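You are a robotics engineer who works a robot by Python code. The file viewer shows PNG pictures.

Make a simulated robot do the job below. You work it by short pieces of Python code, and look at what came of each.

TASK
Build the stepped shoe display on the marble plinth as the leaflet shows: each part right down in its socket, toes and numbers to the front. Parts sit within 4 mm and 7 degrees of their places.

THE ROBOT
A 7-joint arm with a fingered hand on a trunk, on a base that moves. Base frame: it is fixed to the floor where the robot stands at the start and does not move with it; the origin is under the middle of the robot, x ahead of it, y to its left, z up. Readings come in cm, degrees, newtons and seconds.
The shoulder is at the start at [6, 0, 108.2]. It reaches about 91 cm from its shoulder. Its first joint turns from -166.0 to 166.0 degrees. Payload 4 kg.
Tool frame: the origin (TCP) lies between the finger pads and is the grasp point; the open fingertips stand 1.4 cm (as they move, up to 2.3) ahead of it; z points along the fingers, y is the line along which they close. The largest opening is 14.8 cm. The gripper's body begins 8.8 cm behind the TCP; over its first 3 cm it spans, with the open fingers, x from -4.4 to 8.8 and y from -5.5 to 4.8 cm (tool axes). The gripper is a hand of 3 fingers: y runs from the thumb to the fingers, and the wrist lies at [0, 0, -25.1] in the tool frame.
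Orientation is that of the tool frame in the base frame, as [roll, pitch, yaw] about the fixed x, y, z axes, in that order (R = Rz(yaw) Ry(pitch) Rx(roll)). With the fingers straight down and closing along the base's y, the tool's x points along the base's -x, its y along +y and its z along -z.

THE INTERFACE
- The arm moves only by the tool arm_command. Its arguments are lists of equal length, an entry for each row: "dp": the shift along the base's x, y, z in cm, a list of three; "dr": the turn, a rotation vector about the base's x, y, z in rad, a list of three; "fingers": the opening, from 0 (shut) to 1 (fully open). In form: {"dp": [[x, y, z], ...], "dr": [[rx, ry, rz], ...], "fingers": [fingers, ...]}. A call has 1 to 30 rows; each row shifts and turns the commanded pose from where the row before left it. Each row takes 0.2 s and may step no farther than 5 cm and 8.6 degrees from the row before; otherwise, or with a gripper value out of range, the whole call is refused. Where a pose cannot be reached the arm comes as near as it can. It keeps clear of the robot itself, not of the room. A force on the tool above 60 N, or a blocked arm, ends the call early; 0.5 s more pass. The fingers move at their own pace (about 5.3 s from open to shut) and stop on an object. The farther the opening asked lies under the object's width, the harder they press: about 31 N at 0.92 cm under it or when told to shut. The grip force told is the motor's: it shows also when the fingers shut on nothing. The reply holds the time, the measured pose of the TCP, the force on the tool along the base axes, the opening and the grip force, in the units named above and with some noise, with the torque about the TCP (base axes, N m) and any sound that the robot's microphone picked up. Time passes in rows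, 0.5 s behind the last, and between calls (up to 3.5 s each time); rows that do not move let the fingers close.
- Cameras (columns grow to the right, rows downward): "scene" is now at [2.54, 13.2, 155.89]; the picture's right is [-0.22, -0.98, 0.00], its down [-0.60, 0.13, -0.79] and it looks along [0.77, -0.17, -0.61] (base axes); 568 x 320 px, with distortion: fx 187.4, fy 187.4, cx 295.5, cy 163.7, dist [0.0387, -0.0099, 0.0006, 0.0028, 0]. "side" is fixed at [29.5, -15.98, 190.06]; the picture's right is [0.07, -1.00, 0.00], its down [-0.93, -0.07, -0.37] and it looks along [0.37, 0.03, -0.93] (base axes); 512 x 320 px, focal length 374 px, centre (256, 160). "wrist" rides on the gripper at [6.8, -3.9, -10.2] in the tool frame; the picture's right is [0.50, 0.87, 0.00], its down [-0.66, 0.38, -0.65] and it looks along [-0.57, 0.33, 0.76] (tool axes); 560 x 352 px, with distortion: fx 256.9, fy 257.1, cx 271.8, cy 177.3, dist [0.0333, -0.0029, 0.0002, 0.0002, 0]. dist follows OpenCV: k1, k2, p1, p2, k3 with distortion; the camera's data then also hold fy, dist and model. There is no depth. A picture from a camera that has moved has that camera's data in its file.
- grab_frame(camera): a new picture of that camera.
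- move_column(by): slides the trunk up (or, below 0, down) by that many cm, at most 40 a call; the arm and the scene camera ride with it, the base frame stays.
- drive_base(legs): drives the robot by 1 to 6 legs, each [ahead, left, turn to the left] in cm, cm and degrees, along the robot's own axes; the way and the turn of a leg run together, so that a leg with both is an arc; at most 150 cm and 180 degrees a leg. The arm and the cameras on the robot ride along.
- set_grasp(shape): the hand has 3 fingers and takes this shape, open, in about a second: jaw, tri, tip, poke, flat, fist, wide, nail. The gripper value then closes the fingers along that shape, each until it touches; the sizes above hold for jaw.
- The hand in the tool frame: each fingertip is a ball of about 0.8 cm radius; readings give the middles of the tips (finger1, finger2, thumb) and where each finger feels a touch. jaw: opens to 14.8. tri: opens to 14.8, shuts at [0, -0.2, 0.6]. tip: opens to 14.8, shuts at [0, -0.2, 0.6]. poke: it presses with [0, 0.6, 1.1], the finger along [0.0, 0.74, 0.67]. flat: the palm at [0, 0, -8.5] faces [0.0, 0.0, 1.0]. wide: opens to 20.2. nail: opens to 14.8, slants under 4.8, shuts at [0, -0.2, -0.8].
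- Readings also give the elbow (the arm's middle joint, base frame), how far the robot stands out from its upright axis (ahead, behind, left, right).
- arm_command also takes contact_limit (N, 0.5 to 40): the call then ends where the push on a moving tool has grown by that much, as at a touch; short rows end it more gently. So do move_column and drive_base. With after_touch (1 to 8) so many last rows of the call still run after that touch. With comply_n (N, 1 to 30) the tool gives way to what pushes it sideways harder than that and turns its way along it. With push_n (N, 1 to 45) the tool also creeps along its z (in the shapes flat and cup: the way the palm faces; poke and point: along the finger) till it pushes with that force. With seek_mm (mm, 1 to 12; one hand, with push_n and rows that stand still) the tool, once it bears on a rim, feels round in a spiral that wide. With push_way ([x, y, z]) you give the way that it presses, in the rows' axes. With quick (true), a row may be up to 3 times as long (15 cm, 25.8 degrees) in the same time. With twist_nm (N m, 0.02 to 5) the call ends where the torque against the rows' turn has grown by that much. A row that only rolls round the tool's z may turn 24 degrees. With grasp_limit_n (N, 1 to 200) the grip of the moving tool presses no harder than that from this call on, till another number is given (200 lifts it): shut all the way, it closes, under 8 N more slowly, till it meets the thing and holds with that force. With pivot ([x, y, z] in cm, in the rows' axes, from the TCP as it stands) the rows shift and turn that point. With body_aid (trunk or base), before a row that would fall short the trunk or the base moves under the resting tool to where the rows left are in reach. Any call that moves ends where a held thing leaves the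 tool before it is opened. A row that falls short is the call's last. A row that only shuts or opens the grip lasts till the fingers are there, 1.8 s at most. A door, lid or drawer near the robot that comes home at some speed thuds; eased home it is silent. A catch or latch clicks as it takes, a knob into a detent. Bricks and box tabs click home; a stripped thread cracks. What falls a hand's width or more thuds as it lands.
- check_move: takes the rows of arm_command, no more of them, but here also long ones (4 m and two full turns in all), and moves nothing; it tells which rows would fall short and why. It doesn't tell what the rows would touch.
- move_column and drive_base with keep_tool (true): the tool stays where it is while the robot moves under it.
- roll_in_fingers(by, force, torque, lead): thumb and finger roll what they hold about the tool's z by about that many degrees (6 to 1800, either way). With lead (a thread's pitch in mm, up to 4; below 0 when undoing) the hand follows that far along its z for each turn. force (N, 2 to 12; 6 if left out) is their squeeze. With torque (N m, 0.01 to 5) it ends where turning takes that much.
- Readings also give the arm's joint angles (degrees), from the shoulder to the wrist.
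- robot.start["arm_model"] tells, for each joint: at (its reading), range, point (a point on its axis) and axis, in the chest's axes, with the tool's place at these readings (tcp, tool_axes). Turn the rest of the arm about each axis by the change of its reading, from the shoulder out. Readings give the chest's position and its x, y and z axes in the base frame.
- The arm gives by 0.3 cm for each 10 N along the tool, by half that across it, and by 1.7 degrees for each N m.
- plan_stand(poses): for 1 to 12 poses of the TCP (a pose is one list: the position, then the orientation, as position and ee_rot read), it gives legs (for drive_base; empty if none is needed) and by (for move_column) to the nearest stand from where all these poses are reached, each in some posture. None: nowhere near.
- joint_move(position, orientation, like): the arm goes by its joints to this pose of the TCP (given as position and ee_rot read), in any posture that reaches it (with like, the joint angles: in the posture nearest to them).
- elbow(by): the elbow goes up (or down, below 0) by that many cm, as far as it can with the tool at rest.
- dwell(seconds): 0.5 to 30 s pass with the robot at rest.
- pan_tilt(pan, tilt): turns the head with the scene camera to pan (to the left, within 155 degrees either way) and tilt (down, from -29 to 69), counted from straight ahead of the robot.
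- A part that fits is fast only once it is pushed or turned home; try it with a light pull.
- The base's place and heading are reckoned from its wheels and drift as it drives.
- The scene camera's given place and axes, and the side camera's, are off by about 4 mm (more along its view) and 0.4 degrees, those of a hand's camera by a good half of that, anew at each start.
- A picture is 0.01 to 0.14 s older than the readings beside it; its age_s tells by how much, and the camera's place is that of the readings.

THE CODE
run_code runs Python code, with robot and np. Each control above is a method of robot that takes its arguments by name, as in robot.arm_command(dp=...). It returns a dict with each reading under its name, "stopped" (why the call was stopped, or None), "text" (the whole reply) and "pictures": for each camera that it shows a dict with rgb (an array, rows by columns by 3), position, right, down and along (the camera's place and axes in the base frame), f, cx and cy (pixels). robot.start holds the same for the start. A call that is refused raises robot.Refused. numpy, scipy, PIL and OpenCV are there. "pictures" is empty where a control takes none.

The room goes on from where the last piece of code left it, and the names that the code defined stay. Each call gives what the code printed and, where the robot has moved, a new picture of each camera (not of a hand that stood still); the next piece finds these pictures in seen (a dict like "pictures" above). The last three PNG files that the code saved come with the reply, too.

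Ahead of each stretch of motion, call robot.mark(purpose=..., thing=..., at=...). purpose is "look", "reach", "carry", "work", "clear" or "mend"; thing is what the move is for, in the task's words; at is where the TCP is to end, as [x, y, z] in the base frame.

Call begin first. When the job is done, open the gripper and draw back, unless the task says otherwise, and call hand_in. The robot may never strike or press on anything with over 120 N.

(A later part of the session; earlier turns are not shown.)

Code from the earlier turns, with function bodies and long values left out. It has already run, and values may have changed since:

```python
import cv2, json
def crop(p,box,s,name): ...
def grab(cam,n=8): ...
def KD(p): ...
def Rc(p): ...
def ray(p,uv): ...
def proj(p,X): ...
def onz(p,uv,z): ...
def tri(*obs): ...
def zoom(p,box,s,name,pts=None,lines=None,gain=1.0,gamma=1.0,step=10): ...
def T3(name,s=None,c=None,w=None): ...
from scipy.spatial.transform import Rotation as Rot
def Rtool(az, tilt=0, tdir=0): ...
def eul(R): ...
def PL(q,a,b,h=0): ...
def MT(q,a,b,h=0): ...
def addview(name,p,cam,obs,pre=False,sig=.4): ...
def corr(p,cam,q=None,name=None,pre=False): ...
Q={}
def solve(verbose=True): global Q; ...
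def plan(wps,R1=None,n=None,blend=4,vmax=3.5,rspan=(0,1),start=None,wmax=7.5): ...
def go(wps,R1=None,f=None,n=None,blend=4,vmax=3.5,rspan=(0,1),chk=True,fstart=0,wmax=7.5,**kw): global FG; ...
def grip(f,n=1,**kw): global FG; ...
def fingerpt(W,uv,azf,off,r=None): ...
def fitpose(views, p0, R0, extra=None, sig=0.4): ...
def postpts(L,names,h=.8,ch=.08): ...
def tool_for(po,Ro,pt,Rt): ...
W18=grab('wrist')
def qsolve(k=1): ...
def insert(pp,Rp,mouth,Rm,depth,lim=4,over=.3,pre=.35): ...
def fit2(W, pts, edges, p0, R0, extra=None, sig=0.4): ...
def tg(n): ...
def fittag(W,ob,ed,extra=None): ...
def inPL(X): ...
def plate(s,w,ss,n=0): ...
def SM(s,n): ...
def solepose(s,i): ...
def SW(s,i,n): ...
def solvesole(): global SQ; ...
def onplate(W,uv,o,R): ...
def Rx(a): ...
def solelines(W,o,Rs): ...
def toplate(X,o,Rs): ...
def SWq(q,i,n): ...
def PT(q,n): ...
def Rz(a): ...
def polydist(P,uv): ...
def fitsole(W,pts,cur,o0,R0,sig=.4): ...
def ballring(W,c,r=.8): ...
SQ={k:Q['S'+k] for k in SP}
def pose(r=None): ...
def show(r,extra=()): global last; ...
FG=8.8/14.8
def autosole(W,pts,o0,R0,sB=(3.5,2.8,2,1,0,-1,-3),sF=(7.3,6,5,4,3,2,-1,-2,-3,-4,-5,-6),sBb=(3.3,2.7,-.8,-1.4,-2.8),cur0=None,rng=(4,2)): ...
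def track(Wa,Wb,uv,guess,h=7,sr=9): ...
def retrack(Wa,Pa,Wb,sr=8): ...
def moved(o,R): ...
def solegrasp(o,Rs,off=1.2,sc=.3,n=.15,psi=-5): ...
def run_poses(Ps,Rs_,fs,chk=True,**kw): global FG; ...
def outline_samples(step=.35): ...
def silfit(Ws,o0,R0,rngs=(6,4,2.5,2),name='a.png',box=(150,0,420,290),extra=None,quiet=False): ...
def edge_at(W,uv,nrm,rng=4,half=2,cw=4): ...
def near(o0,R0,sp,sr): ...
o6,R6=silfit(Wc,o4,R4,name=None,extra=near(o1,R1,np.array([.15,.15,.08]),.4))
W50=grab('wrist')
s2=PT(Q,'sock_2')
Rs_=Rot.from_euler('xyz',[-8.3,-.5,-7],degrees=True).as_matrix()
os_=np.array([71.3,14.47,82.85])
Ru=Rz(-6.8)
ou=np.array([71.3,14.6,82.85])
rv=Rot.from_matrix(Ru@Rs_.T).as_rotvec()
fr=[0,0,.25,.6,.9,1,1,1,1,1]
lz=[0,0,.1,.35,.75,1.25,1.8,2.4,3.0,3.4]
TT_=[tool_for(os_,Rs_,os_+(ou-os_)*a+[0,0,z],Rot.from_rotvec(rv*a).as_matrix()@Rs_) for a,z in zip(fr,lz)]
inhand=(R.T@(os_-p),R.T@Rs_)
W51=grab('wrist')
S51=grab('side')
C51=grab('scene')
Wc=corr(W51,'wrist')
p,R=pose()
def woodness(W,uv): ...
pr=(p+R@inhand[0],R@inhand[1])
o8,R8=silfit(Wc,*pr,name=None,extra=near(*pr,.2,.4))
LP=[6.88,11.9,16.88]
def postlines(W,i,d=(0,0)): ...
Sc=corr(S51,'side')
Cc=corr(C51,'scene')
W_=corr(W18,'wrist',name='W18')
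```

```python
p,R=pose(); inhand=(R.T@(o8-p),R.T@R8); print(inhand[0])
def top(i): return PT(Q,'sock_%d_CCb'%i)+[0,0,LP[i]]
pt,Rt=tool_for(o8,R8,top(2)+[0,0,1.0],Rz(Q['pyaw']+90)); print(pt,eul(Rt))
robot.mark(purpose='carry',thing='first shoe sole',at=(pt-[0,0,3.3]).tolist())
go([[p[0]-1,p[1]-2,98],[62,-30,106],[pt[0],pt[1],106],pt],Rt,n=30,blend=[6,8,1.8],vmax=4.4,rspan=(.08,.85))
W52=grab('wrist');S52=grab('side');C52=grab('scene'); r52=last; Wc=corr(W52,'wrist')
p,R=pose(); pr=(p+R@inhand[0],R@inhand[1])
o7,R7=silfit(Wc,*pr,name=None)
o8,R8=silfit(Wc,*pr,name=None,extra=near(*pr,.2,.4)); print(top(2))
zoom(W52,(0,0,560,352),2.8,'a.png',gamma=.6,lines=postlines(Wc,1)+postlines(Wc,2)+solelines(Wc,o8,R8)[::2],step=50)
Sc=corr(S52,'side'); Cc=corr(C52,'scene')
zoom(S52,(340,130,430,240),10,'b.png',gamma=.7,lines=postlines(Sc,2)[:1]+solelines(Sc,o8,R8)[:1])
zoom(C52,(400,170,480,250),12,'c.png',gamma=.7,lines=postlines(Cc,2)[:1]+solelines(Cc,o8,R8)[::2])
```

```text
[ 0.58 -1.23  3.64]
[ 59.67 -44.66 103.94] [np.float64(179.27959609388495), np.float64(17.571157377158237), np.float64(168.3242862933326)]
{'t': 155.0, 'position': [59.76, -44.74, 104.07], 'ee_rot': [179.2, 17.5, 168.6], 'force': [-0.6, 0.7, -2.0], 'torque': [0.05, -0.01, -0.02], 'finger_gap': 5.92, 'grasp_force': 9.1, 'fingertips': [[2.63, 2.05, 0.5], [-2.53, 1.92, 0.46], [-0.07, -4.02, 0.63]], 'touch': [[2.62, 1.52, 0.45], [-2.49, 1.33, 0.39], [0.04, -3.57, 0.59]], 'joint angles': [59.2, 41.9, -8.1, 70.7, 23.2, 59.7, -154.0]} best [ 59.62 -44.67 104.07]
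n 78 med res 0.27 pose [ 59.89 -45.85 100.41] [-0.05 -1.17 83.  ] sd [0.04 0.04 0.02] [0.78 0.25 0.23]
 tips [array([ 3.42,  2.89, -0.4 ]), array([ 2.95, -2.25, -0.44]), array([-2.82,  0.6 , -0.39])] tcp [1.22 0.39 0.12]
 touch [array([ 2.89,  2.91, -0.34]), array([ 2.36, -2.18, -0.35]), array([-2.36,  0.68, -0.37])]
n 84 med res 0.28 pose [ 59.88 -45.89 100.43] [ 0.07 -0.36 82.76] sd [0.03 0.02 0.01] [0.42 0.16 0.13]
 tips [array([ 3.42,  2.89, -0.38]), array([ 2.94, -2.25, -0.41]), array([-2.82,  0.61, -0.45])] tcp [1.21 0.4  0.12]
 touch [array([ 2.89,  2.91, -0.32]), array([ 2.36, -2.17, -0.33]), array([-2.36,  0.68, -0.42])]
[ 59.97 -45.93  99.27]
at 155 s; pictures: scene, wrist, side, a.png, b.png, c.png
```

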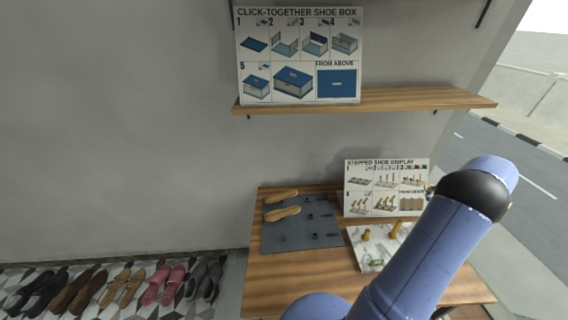

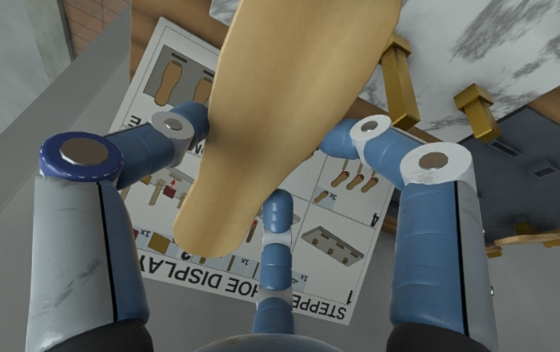

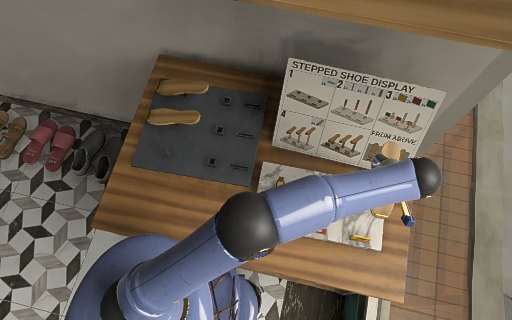

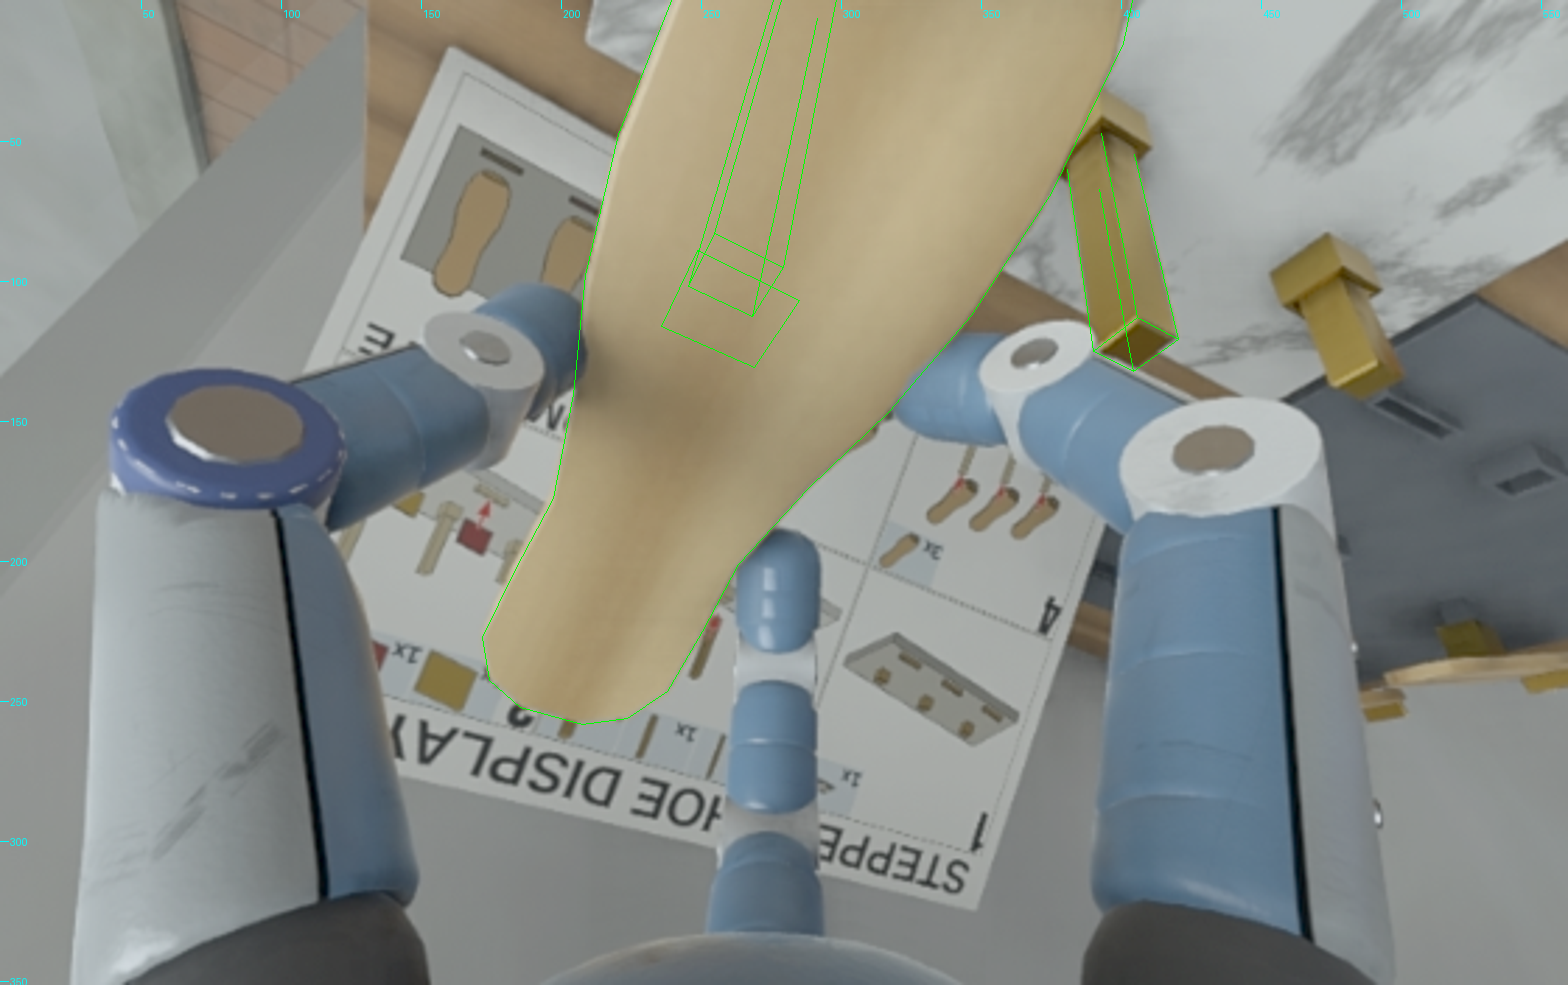

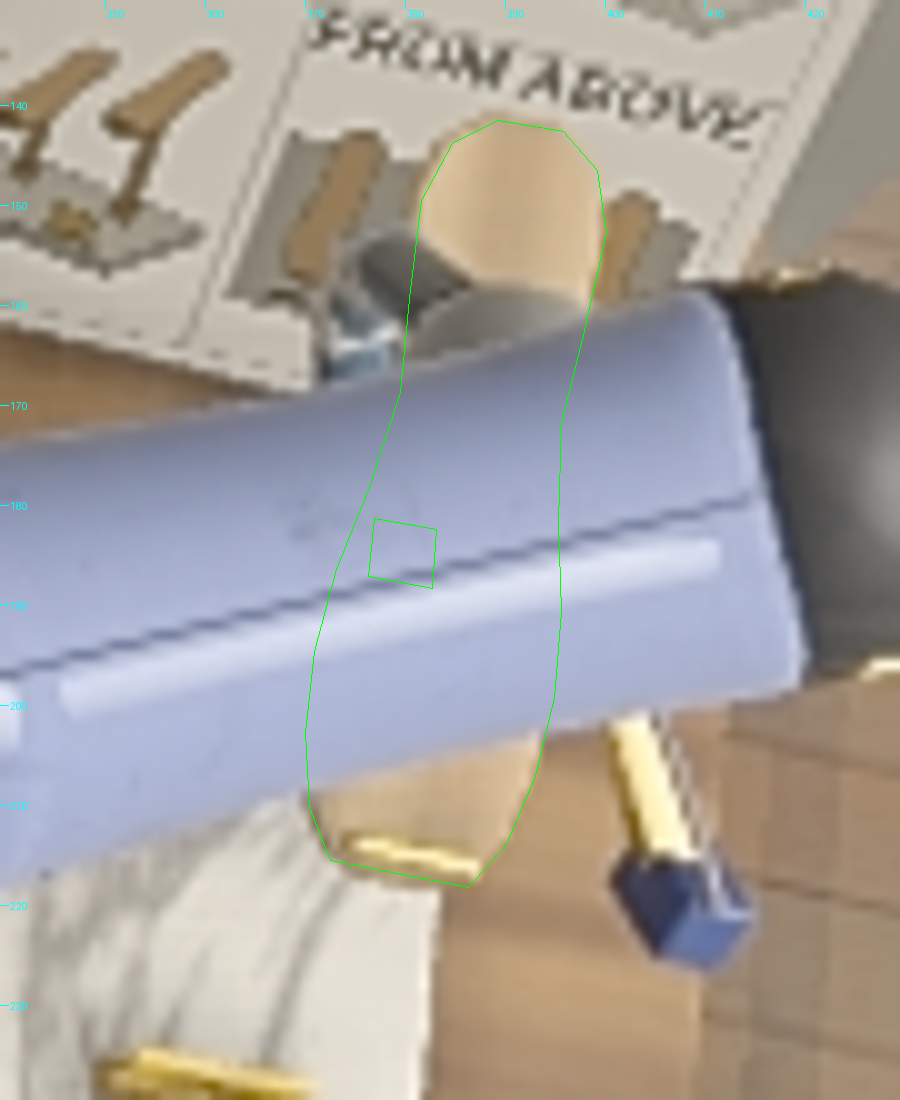

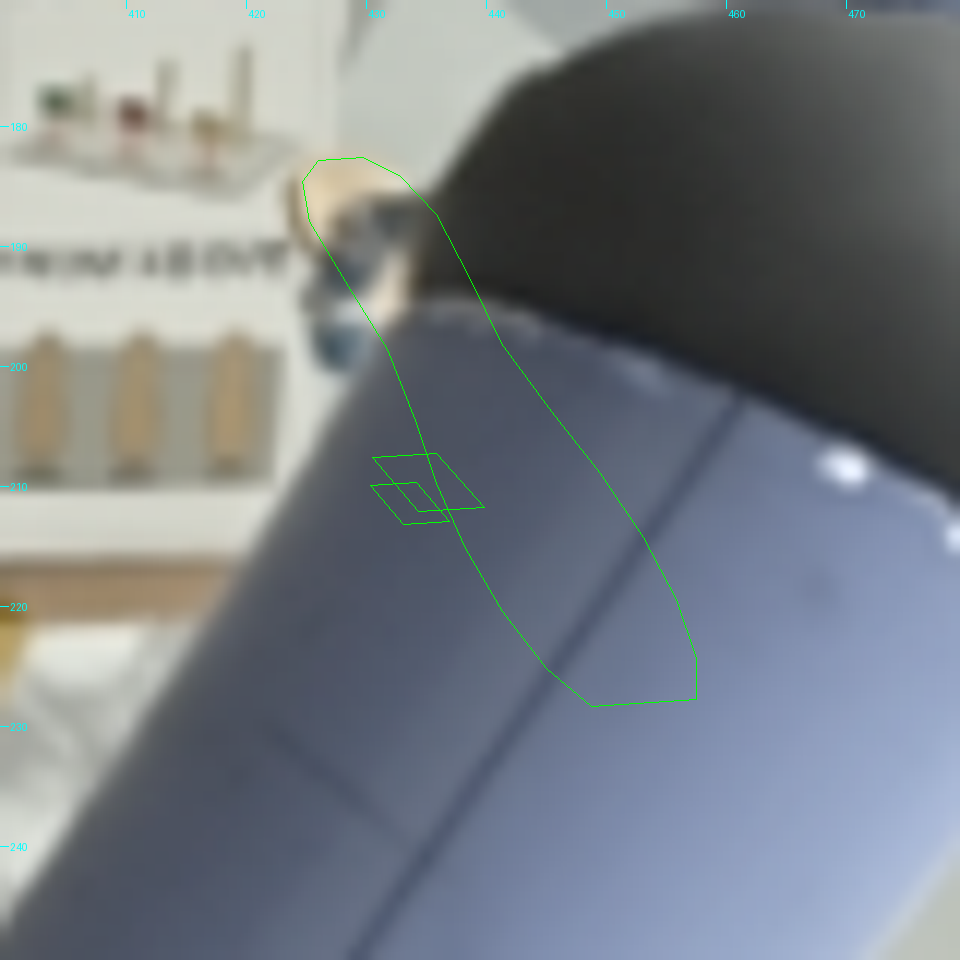

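```python
dp=[[.05,-.05,-.4],[0,0,-.4]]+[[0,0,-.3]]*3+[[0,0,-.4]]*3+[[0,0,-.22]]*4
r=robot.arm_command(dp=dp,dr=[[0,0,0]]*len(dp),fingers=[FG]*len(dp),contact_limit=3.5); show(r)
W53=grab('wrist'); r53=last; Wc=corr(W53,'wrist')
p,R=pose(); pr=(p+R@inhand[0],R@inhand[1])
o8,R8=silfit(Wc,*pr,name=None,extra=near(*pr,.3,1)); print(o8-top(2))
zoom(W53,(0,0,560,352),2.5,'a.png',gamma=.6,lines=postlines(Wc,1)+postlines(Wc,2)+solelines(Wc,o8,R8)[::2],step=50)
```

```text
{'stopped': "stopped in row 11: the force on the tool changed by as much as was asked; the commanded pose now lies on the row's line, as far along as the tool got", 't': 157.8, 'position': [59.73, -44.86, 100.93], 'ee_rot': [179.3, 17.5, 168.4], 'force': [-0.2, 0.8, -0.5], 'torque': [0.03, -0.02, 0.0], 'finger_gap': 5.89, 'grasp_force': 8.7, 'fingertips': [[2.47, 2.0, 0.51], [-2.53, 1.92, 0.46], [-0.07, -4.02, 0.63]], 'touch': [[2.55, 1.46, 0.5], [-2.49, 1.27, 0.37], [0.14, -3.53, 0.57]], 'joint angles': [59.7, 44.0, -7.2, 72.5, 23.7, 55.8, -155.3]} best [ 59.65 -44.89 100.84]
n 84 med res 0.23 pose [ 59.93 -46.07  97.16] [-0.09 -0.48 82.63] sd [0.03 0.04 0.02] [0.66 0.23 0.2 ]
 tips [array([ 3.32,  2.73, -0.36]), array([ 2.9 , -2.25, -0.39]), array([-2.86,  0.61, -0.41])] tcp [1.17 0.4  0.15]
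 touch [array([ 2.79,  2.85, -0.34]), array([ 2.26, -2.17, -0.29]), array([-2.35,  0.78, -0.35])]
[-0.03 -0.14 -2.11]
at 158 s; pictures: scene, wrist, side, a.png
```

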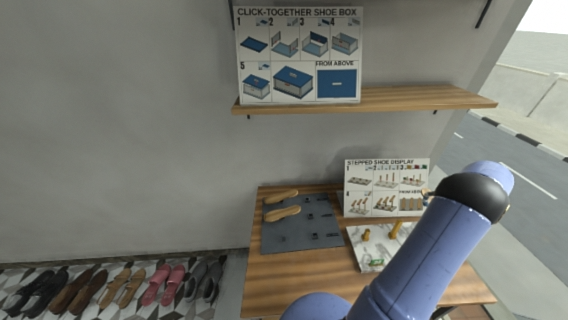

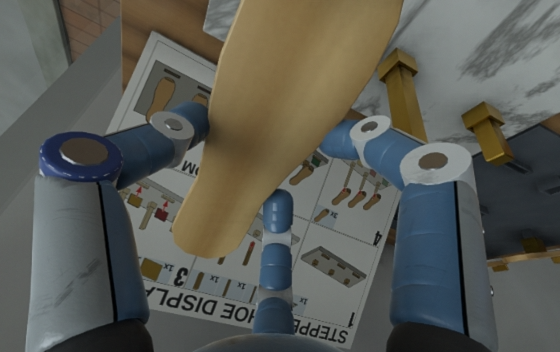

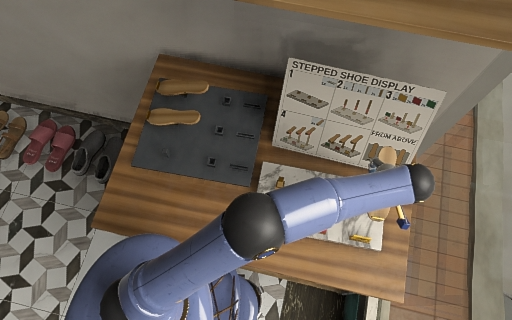

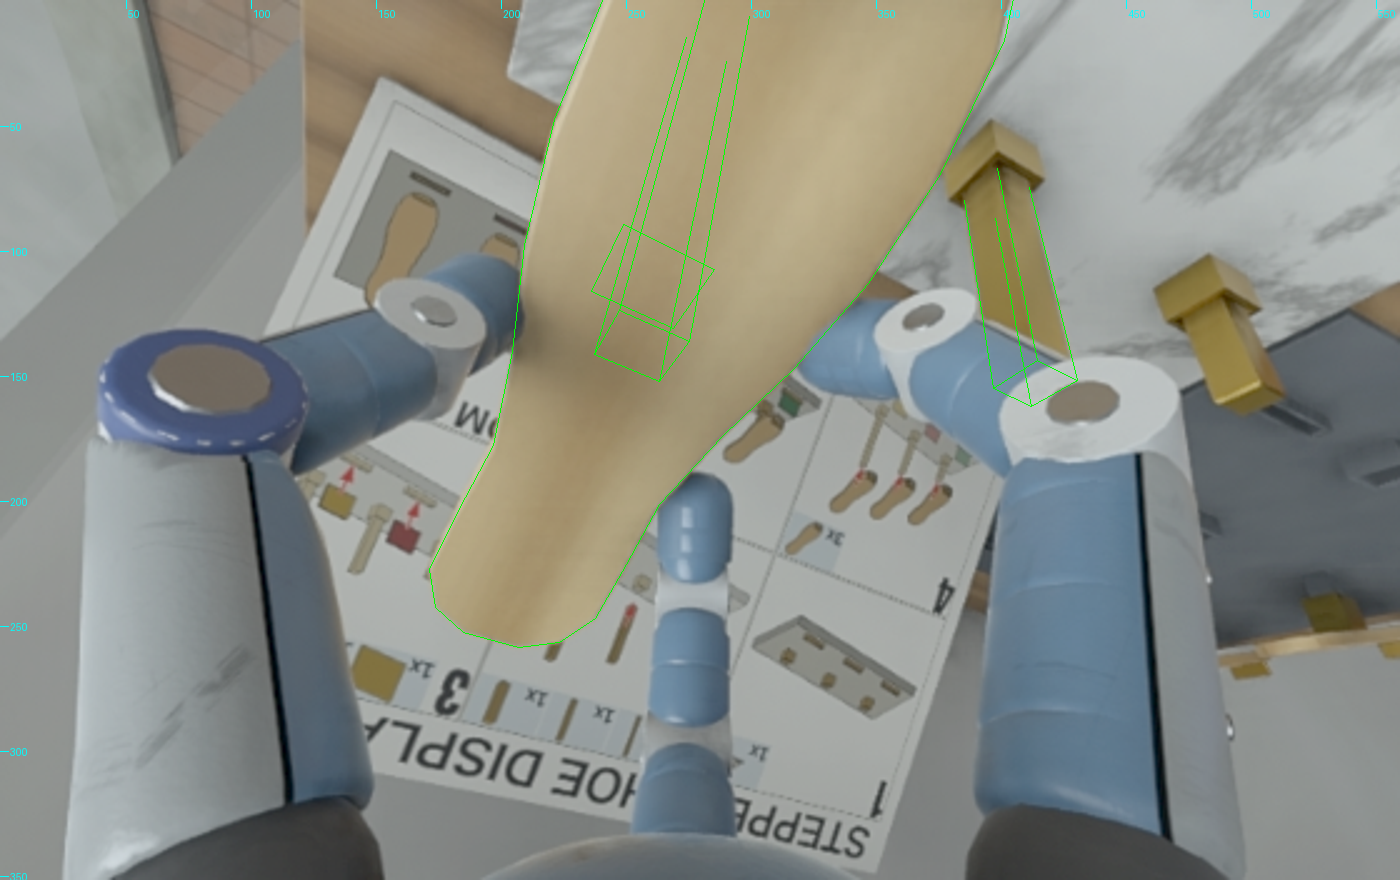

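```python
p,R=pose(); robot.mark(purpose='clear',thing='first shoe sole',at=(p-4.5*R[:,2]).tolist())
r=robot.arm_command(dp=[[0.02,.1,0],[0,.08,0],[0,0,0],[0,0,0]],dr=[[0,0,0]]*4,fingers=[9.6/14.8]*4); FG=9.6/14.8; show(r)
W54=grab('wrist'); r54=last; Wc=corr(W54,'wrist')
o9,R9=silfit(Wc,o8,R8,name=None,extra=near(o8,R8,.5,2)); print(o9-top(2))
zoom(W54,(0,0,560,352),2.5,'a.png',gamma=.6,lines=postlines(Wc,1)+solelines(Wc,o9,R9)[::2],step=50)
```

```text
{'t': 158.7, 'position': [59.74, -44.44, 100.91], 'ee_rot': [179.2, 17.6, 168.5], 'force': [0.4, 0.3, 0.4], 'mean force': [-0.5, 0.17, 0.3], 'torque': [0.04, -0.05, -0.03], 'finger_gap': 9.65, 'grasp_force': 0.0, 'fingertips': [[4.91, 2.8, 0.59], [-4.87, 2.82, 0.6], [0.0, -5.71, 0.6]], 'joint angles': [59.5, 43.5, -7.1, 73.4, 23.7, 55.3, -155.3]} best [ 59.82 -44.5  100.94]
n 84 med res 0.16 pose [ 59.97 -46.03  97.3 ] [-0.17  0.1  82.43] sd [0.03 0.04 0.02] [0.69 0.22 0.21]
 tips [array([ 4.6 ,  5.04, -0.43]), array([ 3.97, -4.72, -0.61]), array([-4.22,  0.7 , -0.47])] tcp [1.48 0.32 0.09]
[-0.   -0.1  -1.97]
at 159 s; pictures: scene, wrist, side, a.png
```

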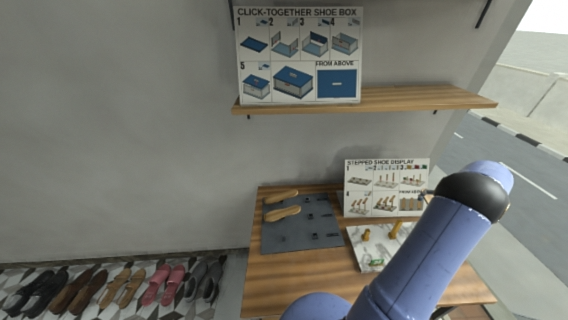

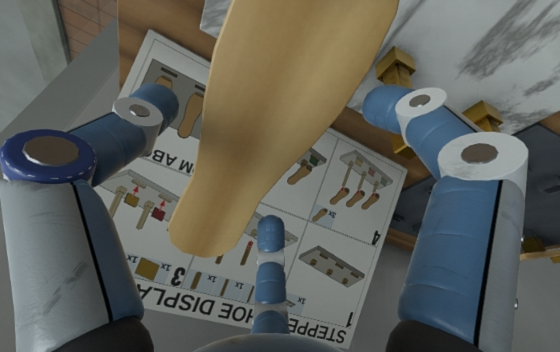

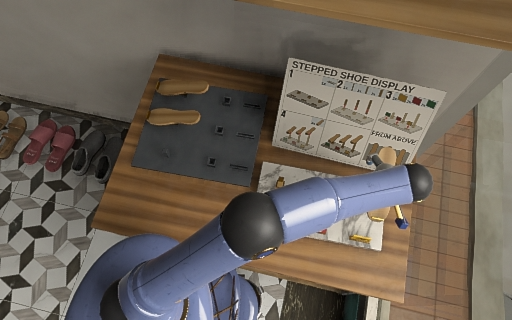

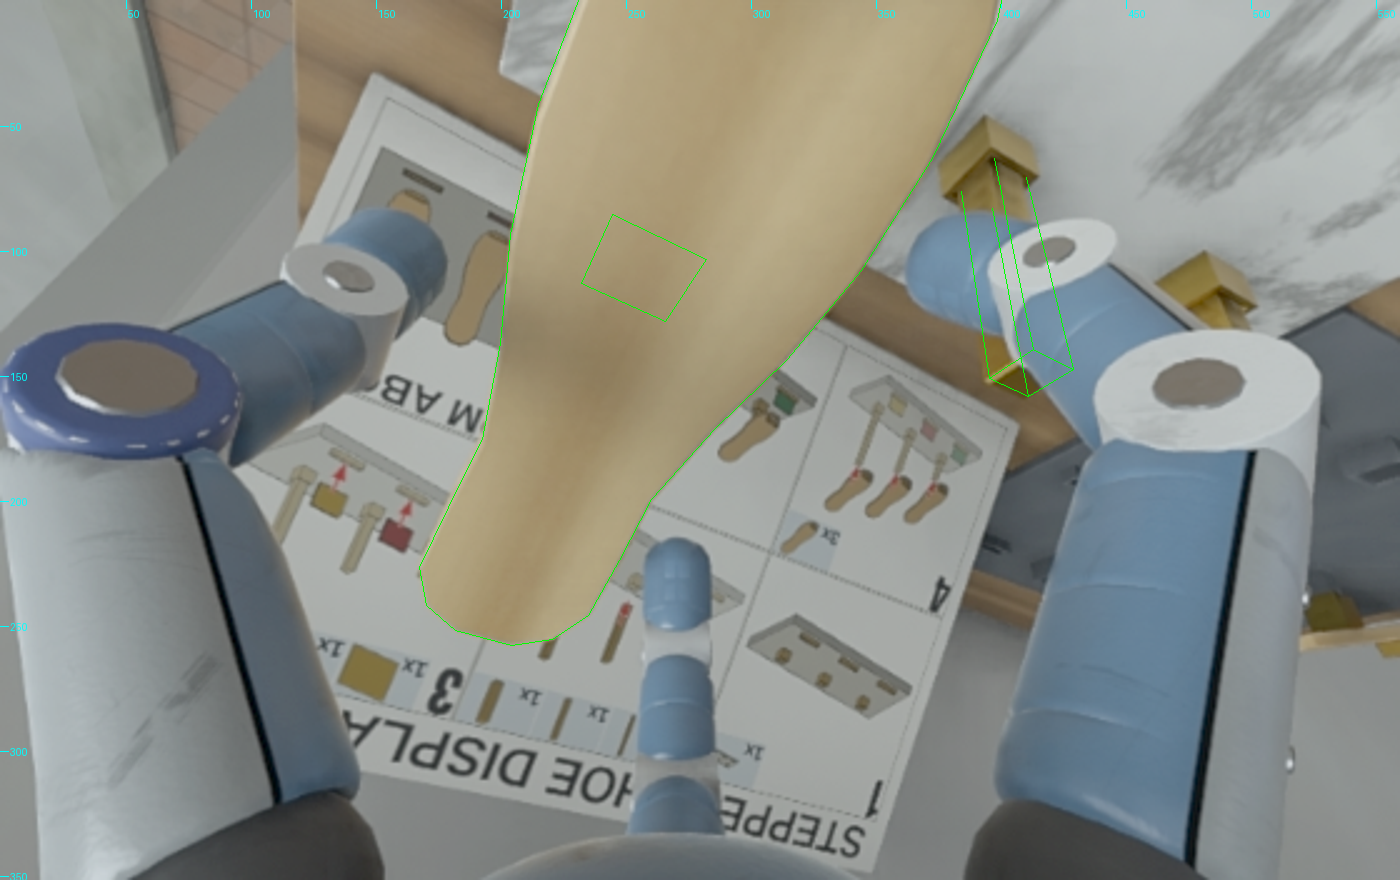

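```python
o1=np.array([82.3,13.25,82.83]); R1=Rz(-7.2)
g,Rg=solegrasp(o1,R1,sc=.45); h=g-3*Rg[:,2]; p,R=pose()
robot.mark(purpose='reach',thing='second shoe sole',at=g.tolist())
up=p-5.5*R[:,2]
go([up,[up[0]+4,-28,up[2]],h-4*Rg[:,2],h],Rg,n=30,blend=[2.5,8,3.5],vmax=4.6,rspan=(.15,.93))
W55=grab('wrist');S55=grab('side');C55=grab('scene'); r55=last; Wc=corr(W55,'wrist')
o2,R2=silfit(Wc,o1,R1,rngs=(9,6,4,2.5,2),name=None)
o2,R2=silfit(Wc,o2,R2,name=None,extra=near(o1,R1,np.array([.3,.3,.1]),np.array([.6,.4,2])))
zoom(W55,(0,0,560,352),2.5,'a.png',gamma=.6,lines=solelines(Wc,o2,R2)[::2],step=50)
Sc=corr(S55,'side'); Cc=corr(C55,'scene'); ideal=lambda i:(top(i)-[0,0,2.0],Rz(Q['pyaw']+90))
zoom(S55,(340,130,430,240),9,'b.png',gamma=.7,lines=solelines(Sc,*ideal(2))[:1])
zoom(C55,(390,170,470,270),10,'c.png',gamma=.7,lines=solelines(Cc,*ideal(2))[:1])
```

```text
{'t': 165.0, 'position': [83.62, 14.39, 89.39], 'ee_rot': [178.3, 18.3, 77.7], 'force': [-0.6, -0.2, -0.1], 'torque': [-0.02, -0.03, 0.03], 'finger_gap': 9.64, 'grasp_force': 0.0, 'fingertips': [[4.91, 2.8, 0.59], [-4.87, 2.82, 0.6], [-0.01, -5.62, 0.59]], 'joint angles': [-29.5, 60.6, -27.0, 68.2, 7.0, 61.1, 22.0]} best [83.5  14.28 89.34]
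n 76 med res 0.22 pose [82.43 13.39 82.82] [-0.4   0.08 -7.26] sd [0.06 0.05 0.03] [0.35 1.01 0.31]
 tips [array([4.14, 4.68, 2.49]), array([ 3.34, -5.07,  2.4 ]), array([-4.66,  0.48,  2.43])] tcp [0.94 0.01 3.03]
n 82 med res 0.20 pose [82.44 13.39 82.82] [-0.39  0.02 -7.24] sd [0.02 0.04 0.02] [0.19 0.37 0.13]
 tips [array([4.14, 4.68, 2.49]), array([ 3.34, -5.07,  2.4 ]), array([-4.66,  0.48,  2.44])] tcp [0.94 0.02 3.04]
at 165 s; pictures: scene, wrist, side, a.png, b.png, c.png
```

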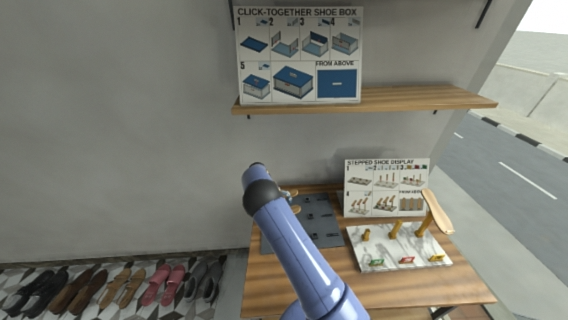

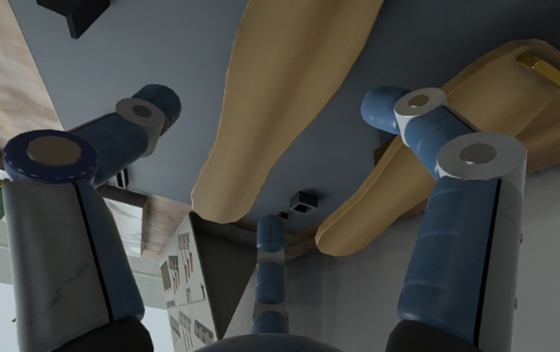

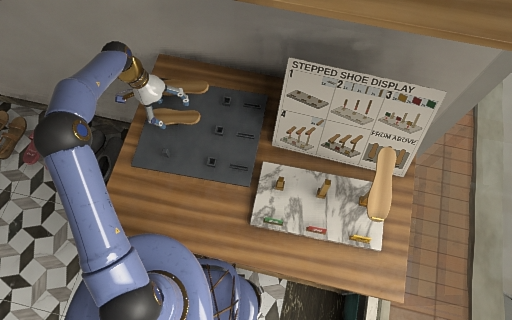

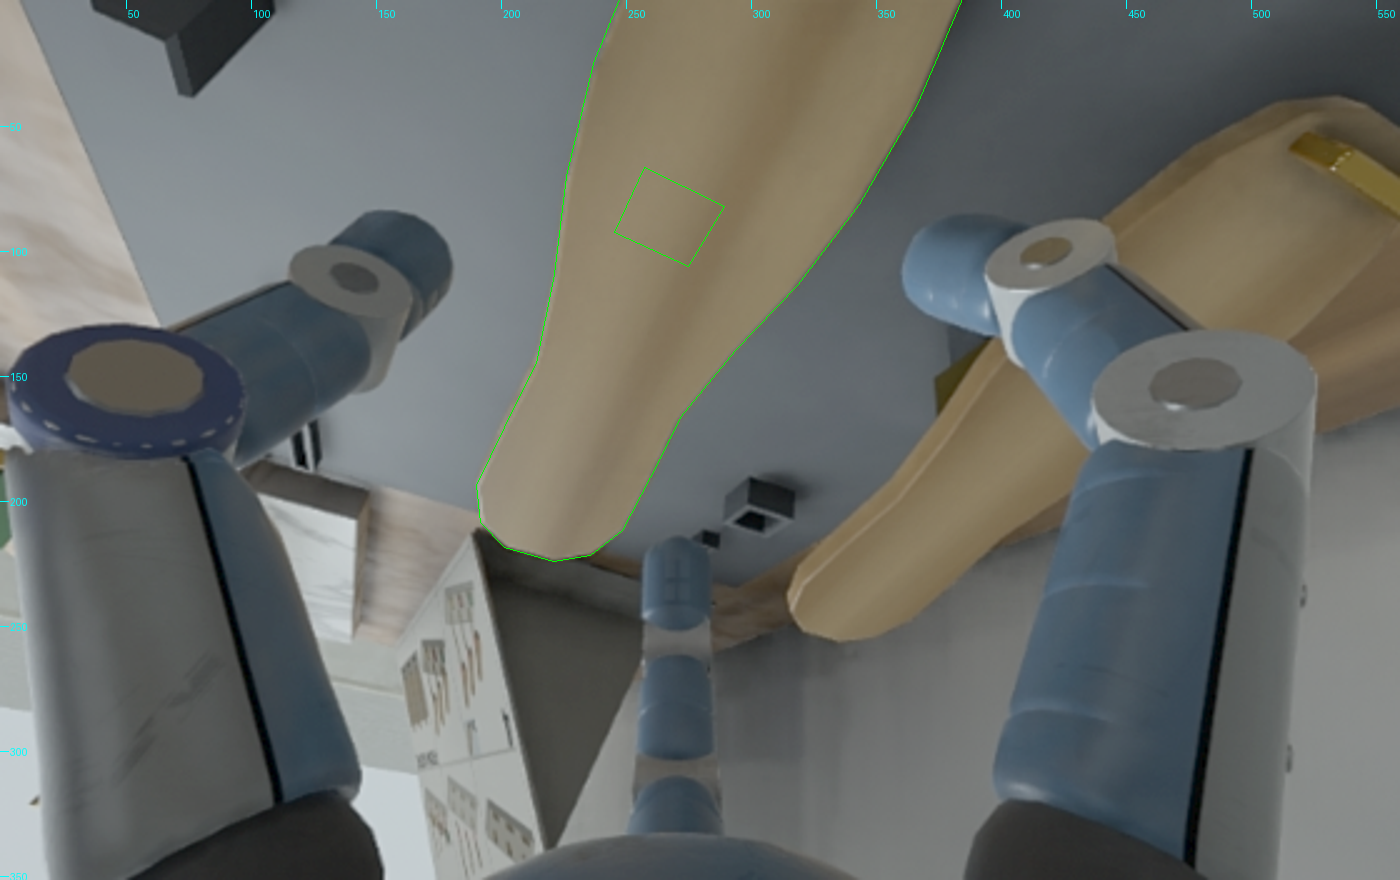

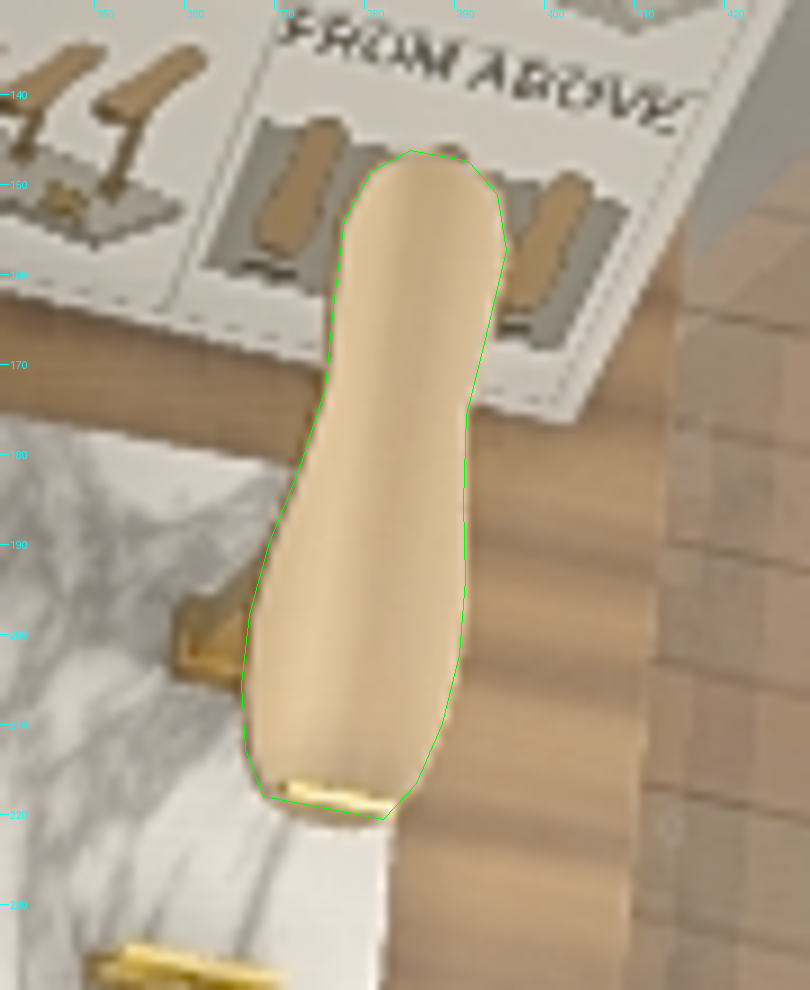

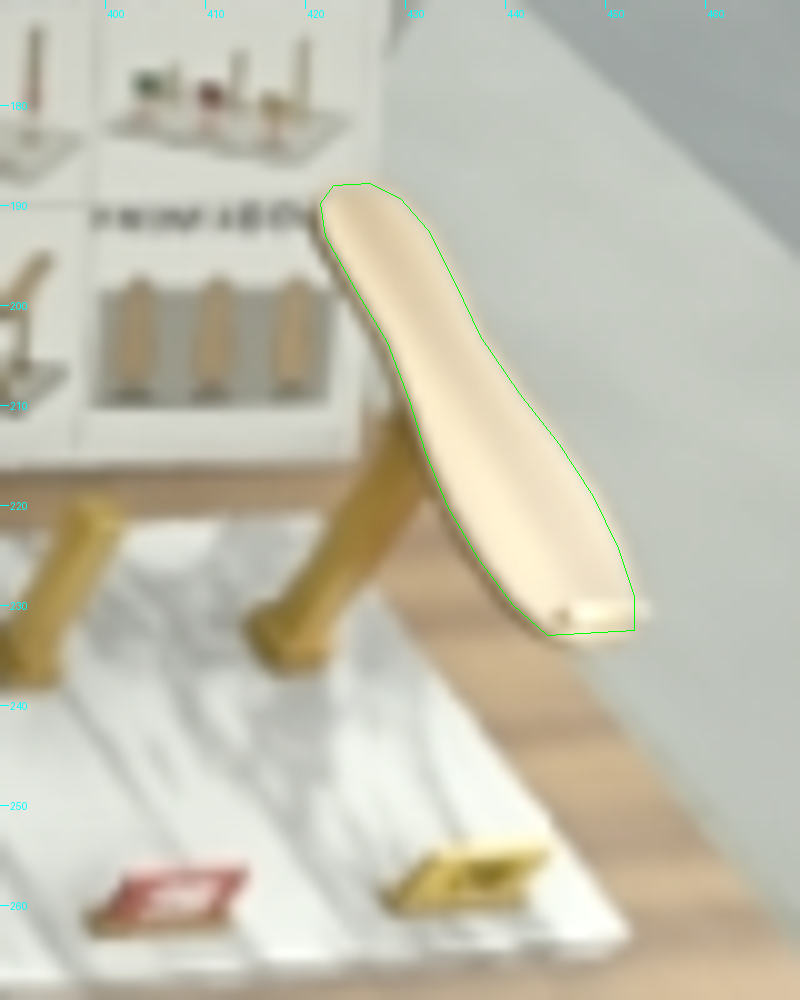

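```python
zoom(W55,(25,0,125,50),12,'b.png',gamma=.4)
g,Rg=solegrasp(o2,R2,sc=.5,off=1.17,n=.17)
go([g],Rg,n=5,f=8.8/14.8)
W56=grab('wrist'); r56=last; Wc=corr(W56,'wrist')
o3,R3=silfit(Wc,o2,R2,extra=near(o2,R2,.15,.4))
```

```text
{'t': 166.5, 'position': [83.84, 14.0, 86.35], 'ee_rot': [178.4, 18.3, 77.2], 'force': [0.2, -0.1, 0.4], 'torque': [0.01, -0.01, -0.02], 'finger_gap': 8.74, 'grasp_force': 0.0, 'fingertips': [[4.55, 2.58, 0.58], [-4.53, 2.6, 0.6], [-0.02, -5.23, 0.63]], 'joint angles': [-29.3, 64.5, -27.9, 66.8, 9.4, 59.3, 21.7]} best [83.72 13.96 86.32]
n 86 med res 0.28 pose [82.42 13.39 82.76] [-0.18 -0.37 -8.31] sd [0.03 0.03 0.02] [0.19 0.58 0.18]
 tips [array([ 4.13,  5.09, -0.43]), array([ 3.49, -3.97, -0.49]), array([-3.99,  1.09, -0.47])] tcp [1.23 0.73 0.14]
at 166 s; pictures: scene, wrist, side, b.png, a.png
```

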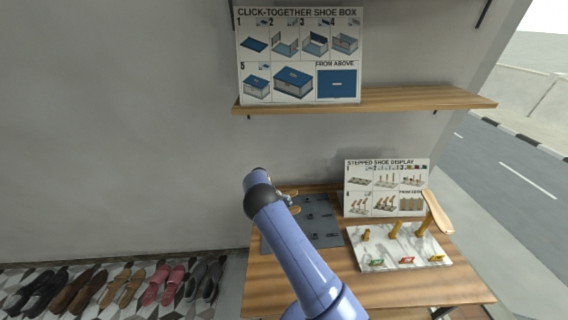

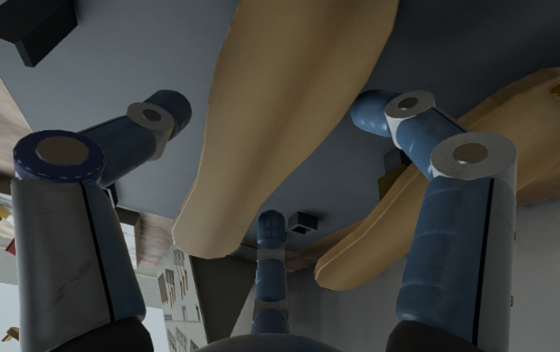

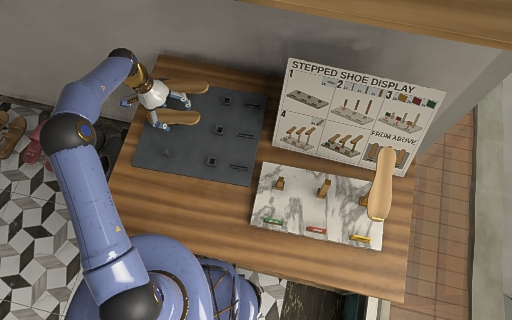

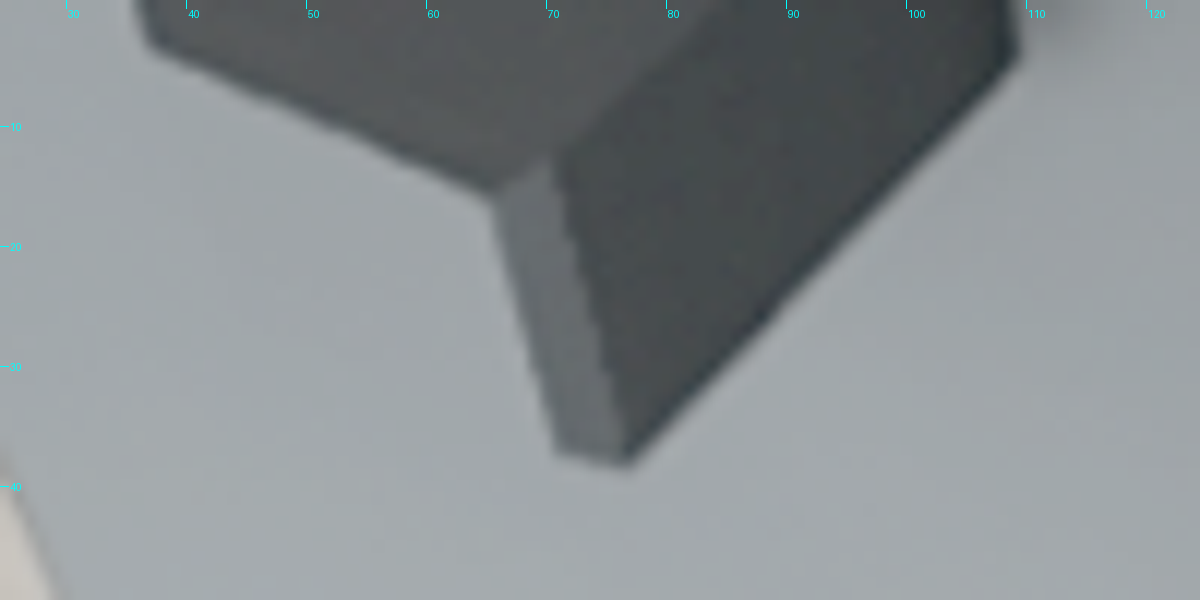

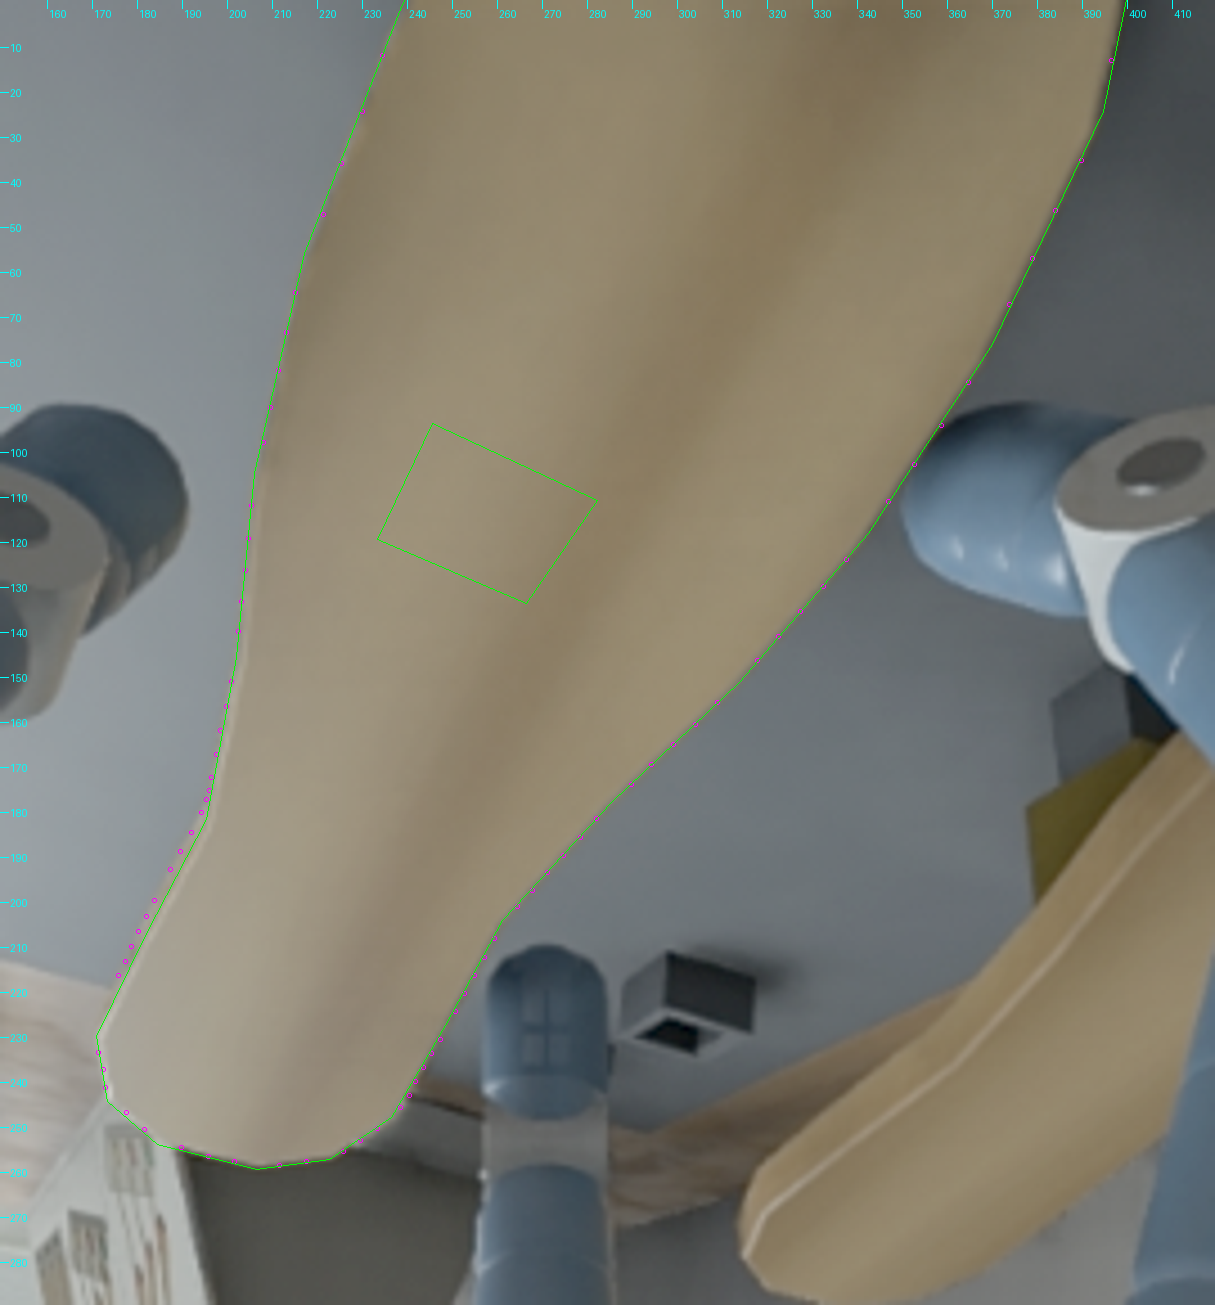

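```python
W_=corr(W55,'wrist'); b=onz(W_,(109.6,5.3),Q['mz']); c,d=ray(W_,(76.3,38.8)); t=((b-c)[:2]@d[:2])/(d[:2]@d[:2]); print('peg height',(c+t*d)[2]-Q['mz'],'mouth height',SQ['mh'])
fs=[6.6/14.8,6.6/14.8,5.9/14.8,5.9/14.8,5.45/14.8,5.45/14.8]
r=robot.arm_command(dp=[[0,0,0]]*6,dr=[[0,0,0]]*6,fingers=fs,grasp_limit_n=8.5); FG=fs[-1]; show(r)
W57=grab('wrist'); r57=last; Wc=corr(W57,'wrist')
o4,R4=silfit(Wc,o3,R3,rngs=(9,6,4,2.5,2),extra=near(o3,R3,.2,np.array([3,1.,3])))
```

```text
peg height 3.742214861906149 mouth height 2.003670123240074
{'t': 168.6, 'position': [83.79, 13.88, 86.28], 'ee_rot': [178.4, 18.3, 77.2], 'force': [-0.9, 0.5, -0.6], 'mean force': [0.0, -0.01, -0.05], 'torque': [-0.01, -0.02, -0.03], 'finger_gap': 6.15, 'grasp_force': 8.5, 'fingertips': [[2.71, 1.98, 0.49], [-2.65, 1.82, 0.41], [0.0, -4.26, 0.62]], 'touch': [[2.74, 1.46, 0.47], [-2.57, 1.24, 0.52], [0.19, -3.71, 0.64]], 'joint angles': [-29.3, 64.5, -27.9, 66.8, 9.3, 59.3, 21.7]} best [83.69 13.96 86.28]
n 86 med res 0.30 pose [82.39 13.44 82.68] [-0.63 -1.17 -8.92] sd [0.04 0.03 0.02] [0.28 0.8  0.25]
 tips [array([ 3.4 ,  3.25, -0.34]), array([ 2.93, -2.09, -0.32]), array([-2.99,  0.91, -0.42])] tcp [1.27 0.66 0.14]
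 touch [array([ 2.88,  3.31, -0.32]), array([ 2.36, -1.97, -0.42]), array([-2.43,  1.07, -0.44])]
at 169 s; pictures: scene, wrist, side, a.png
```

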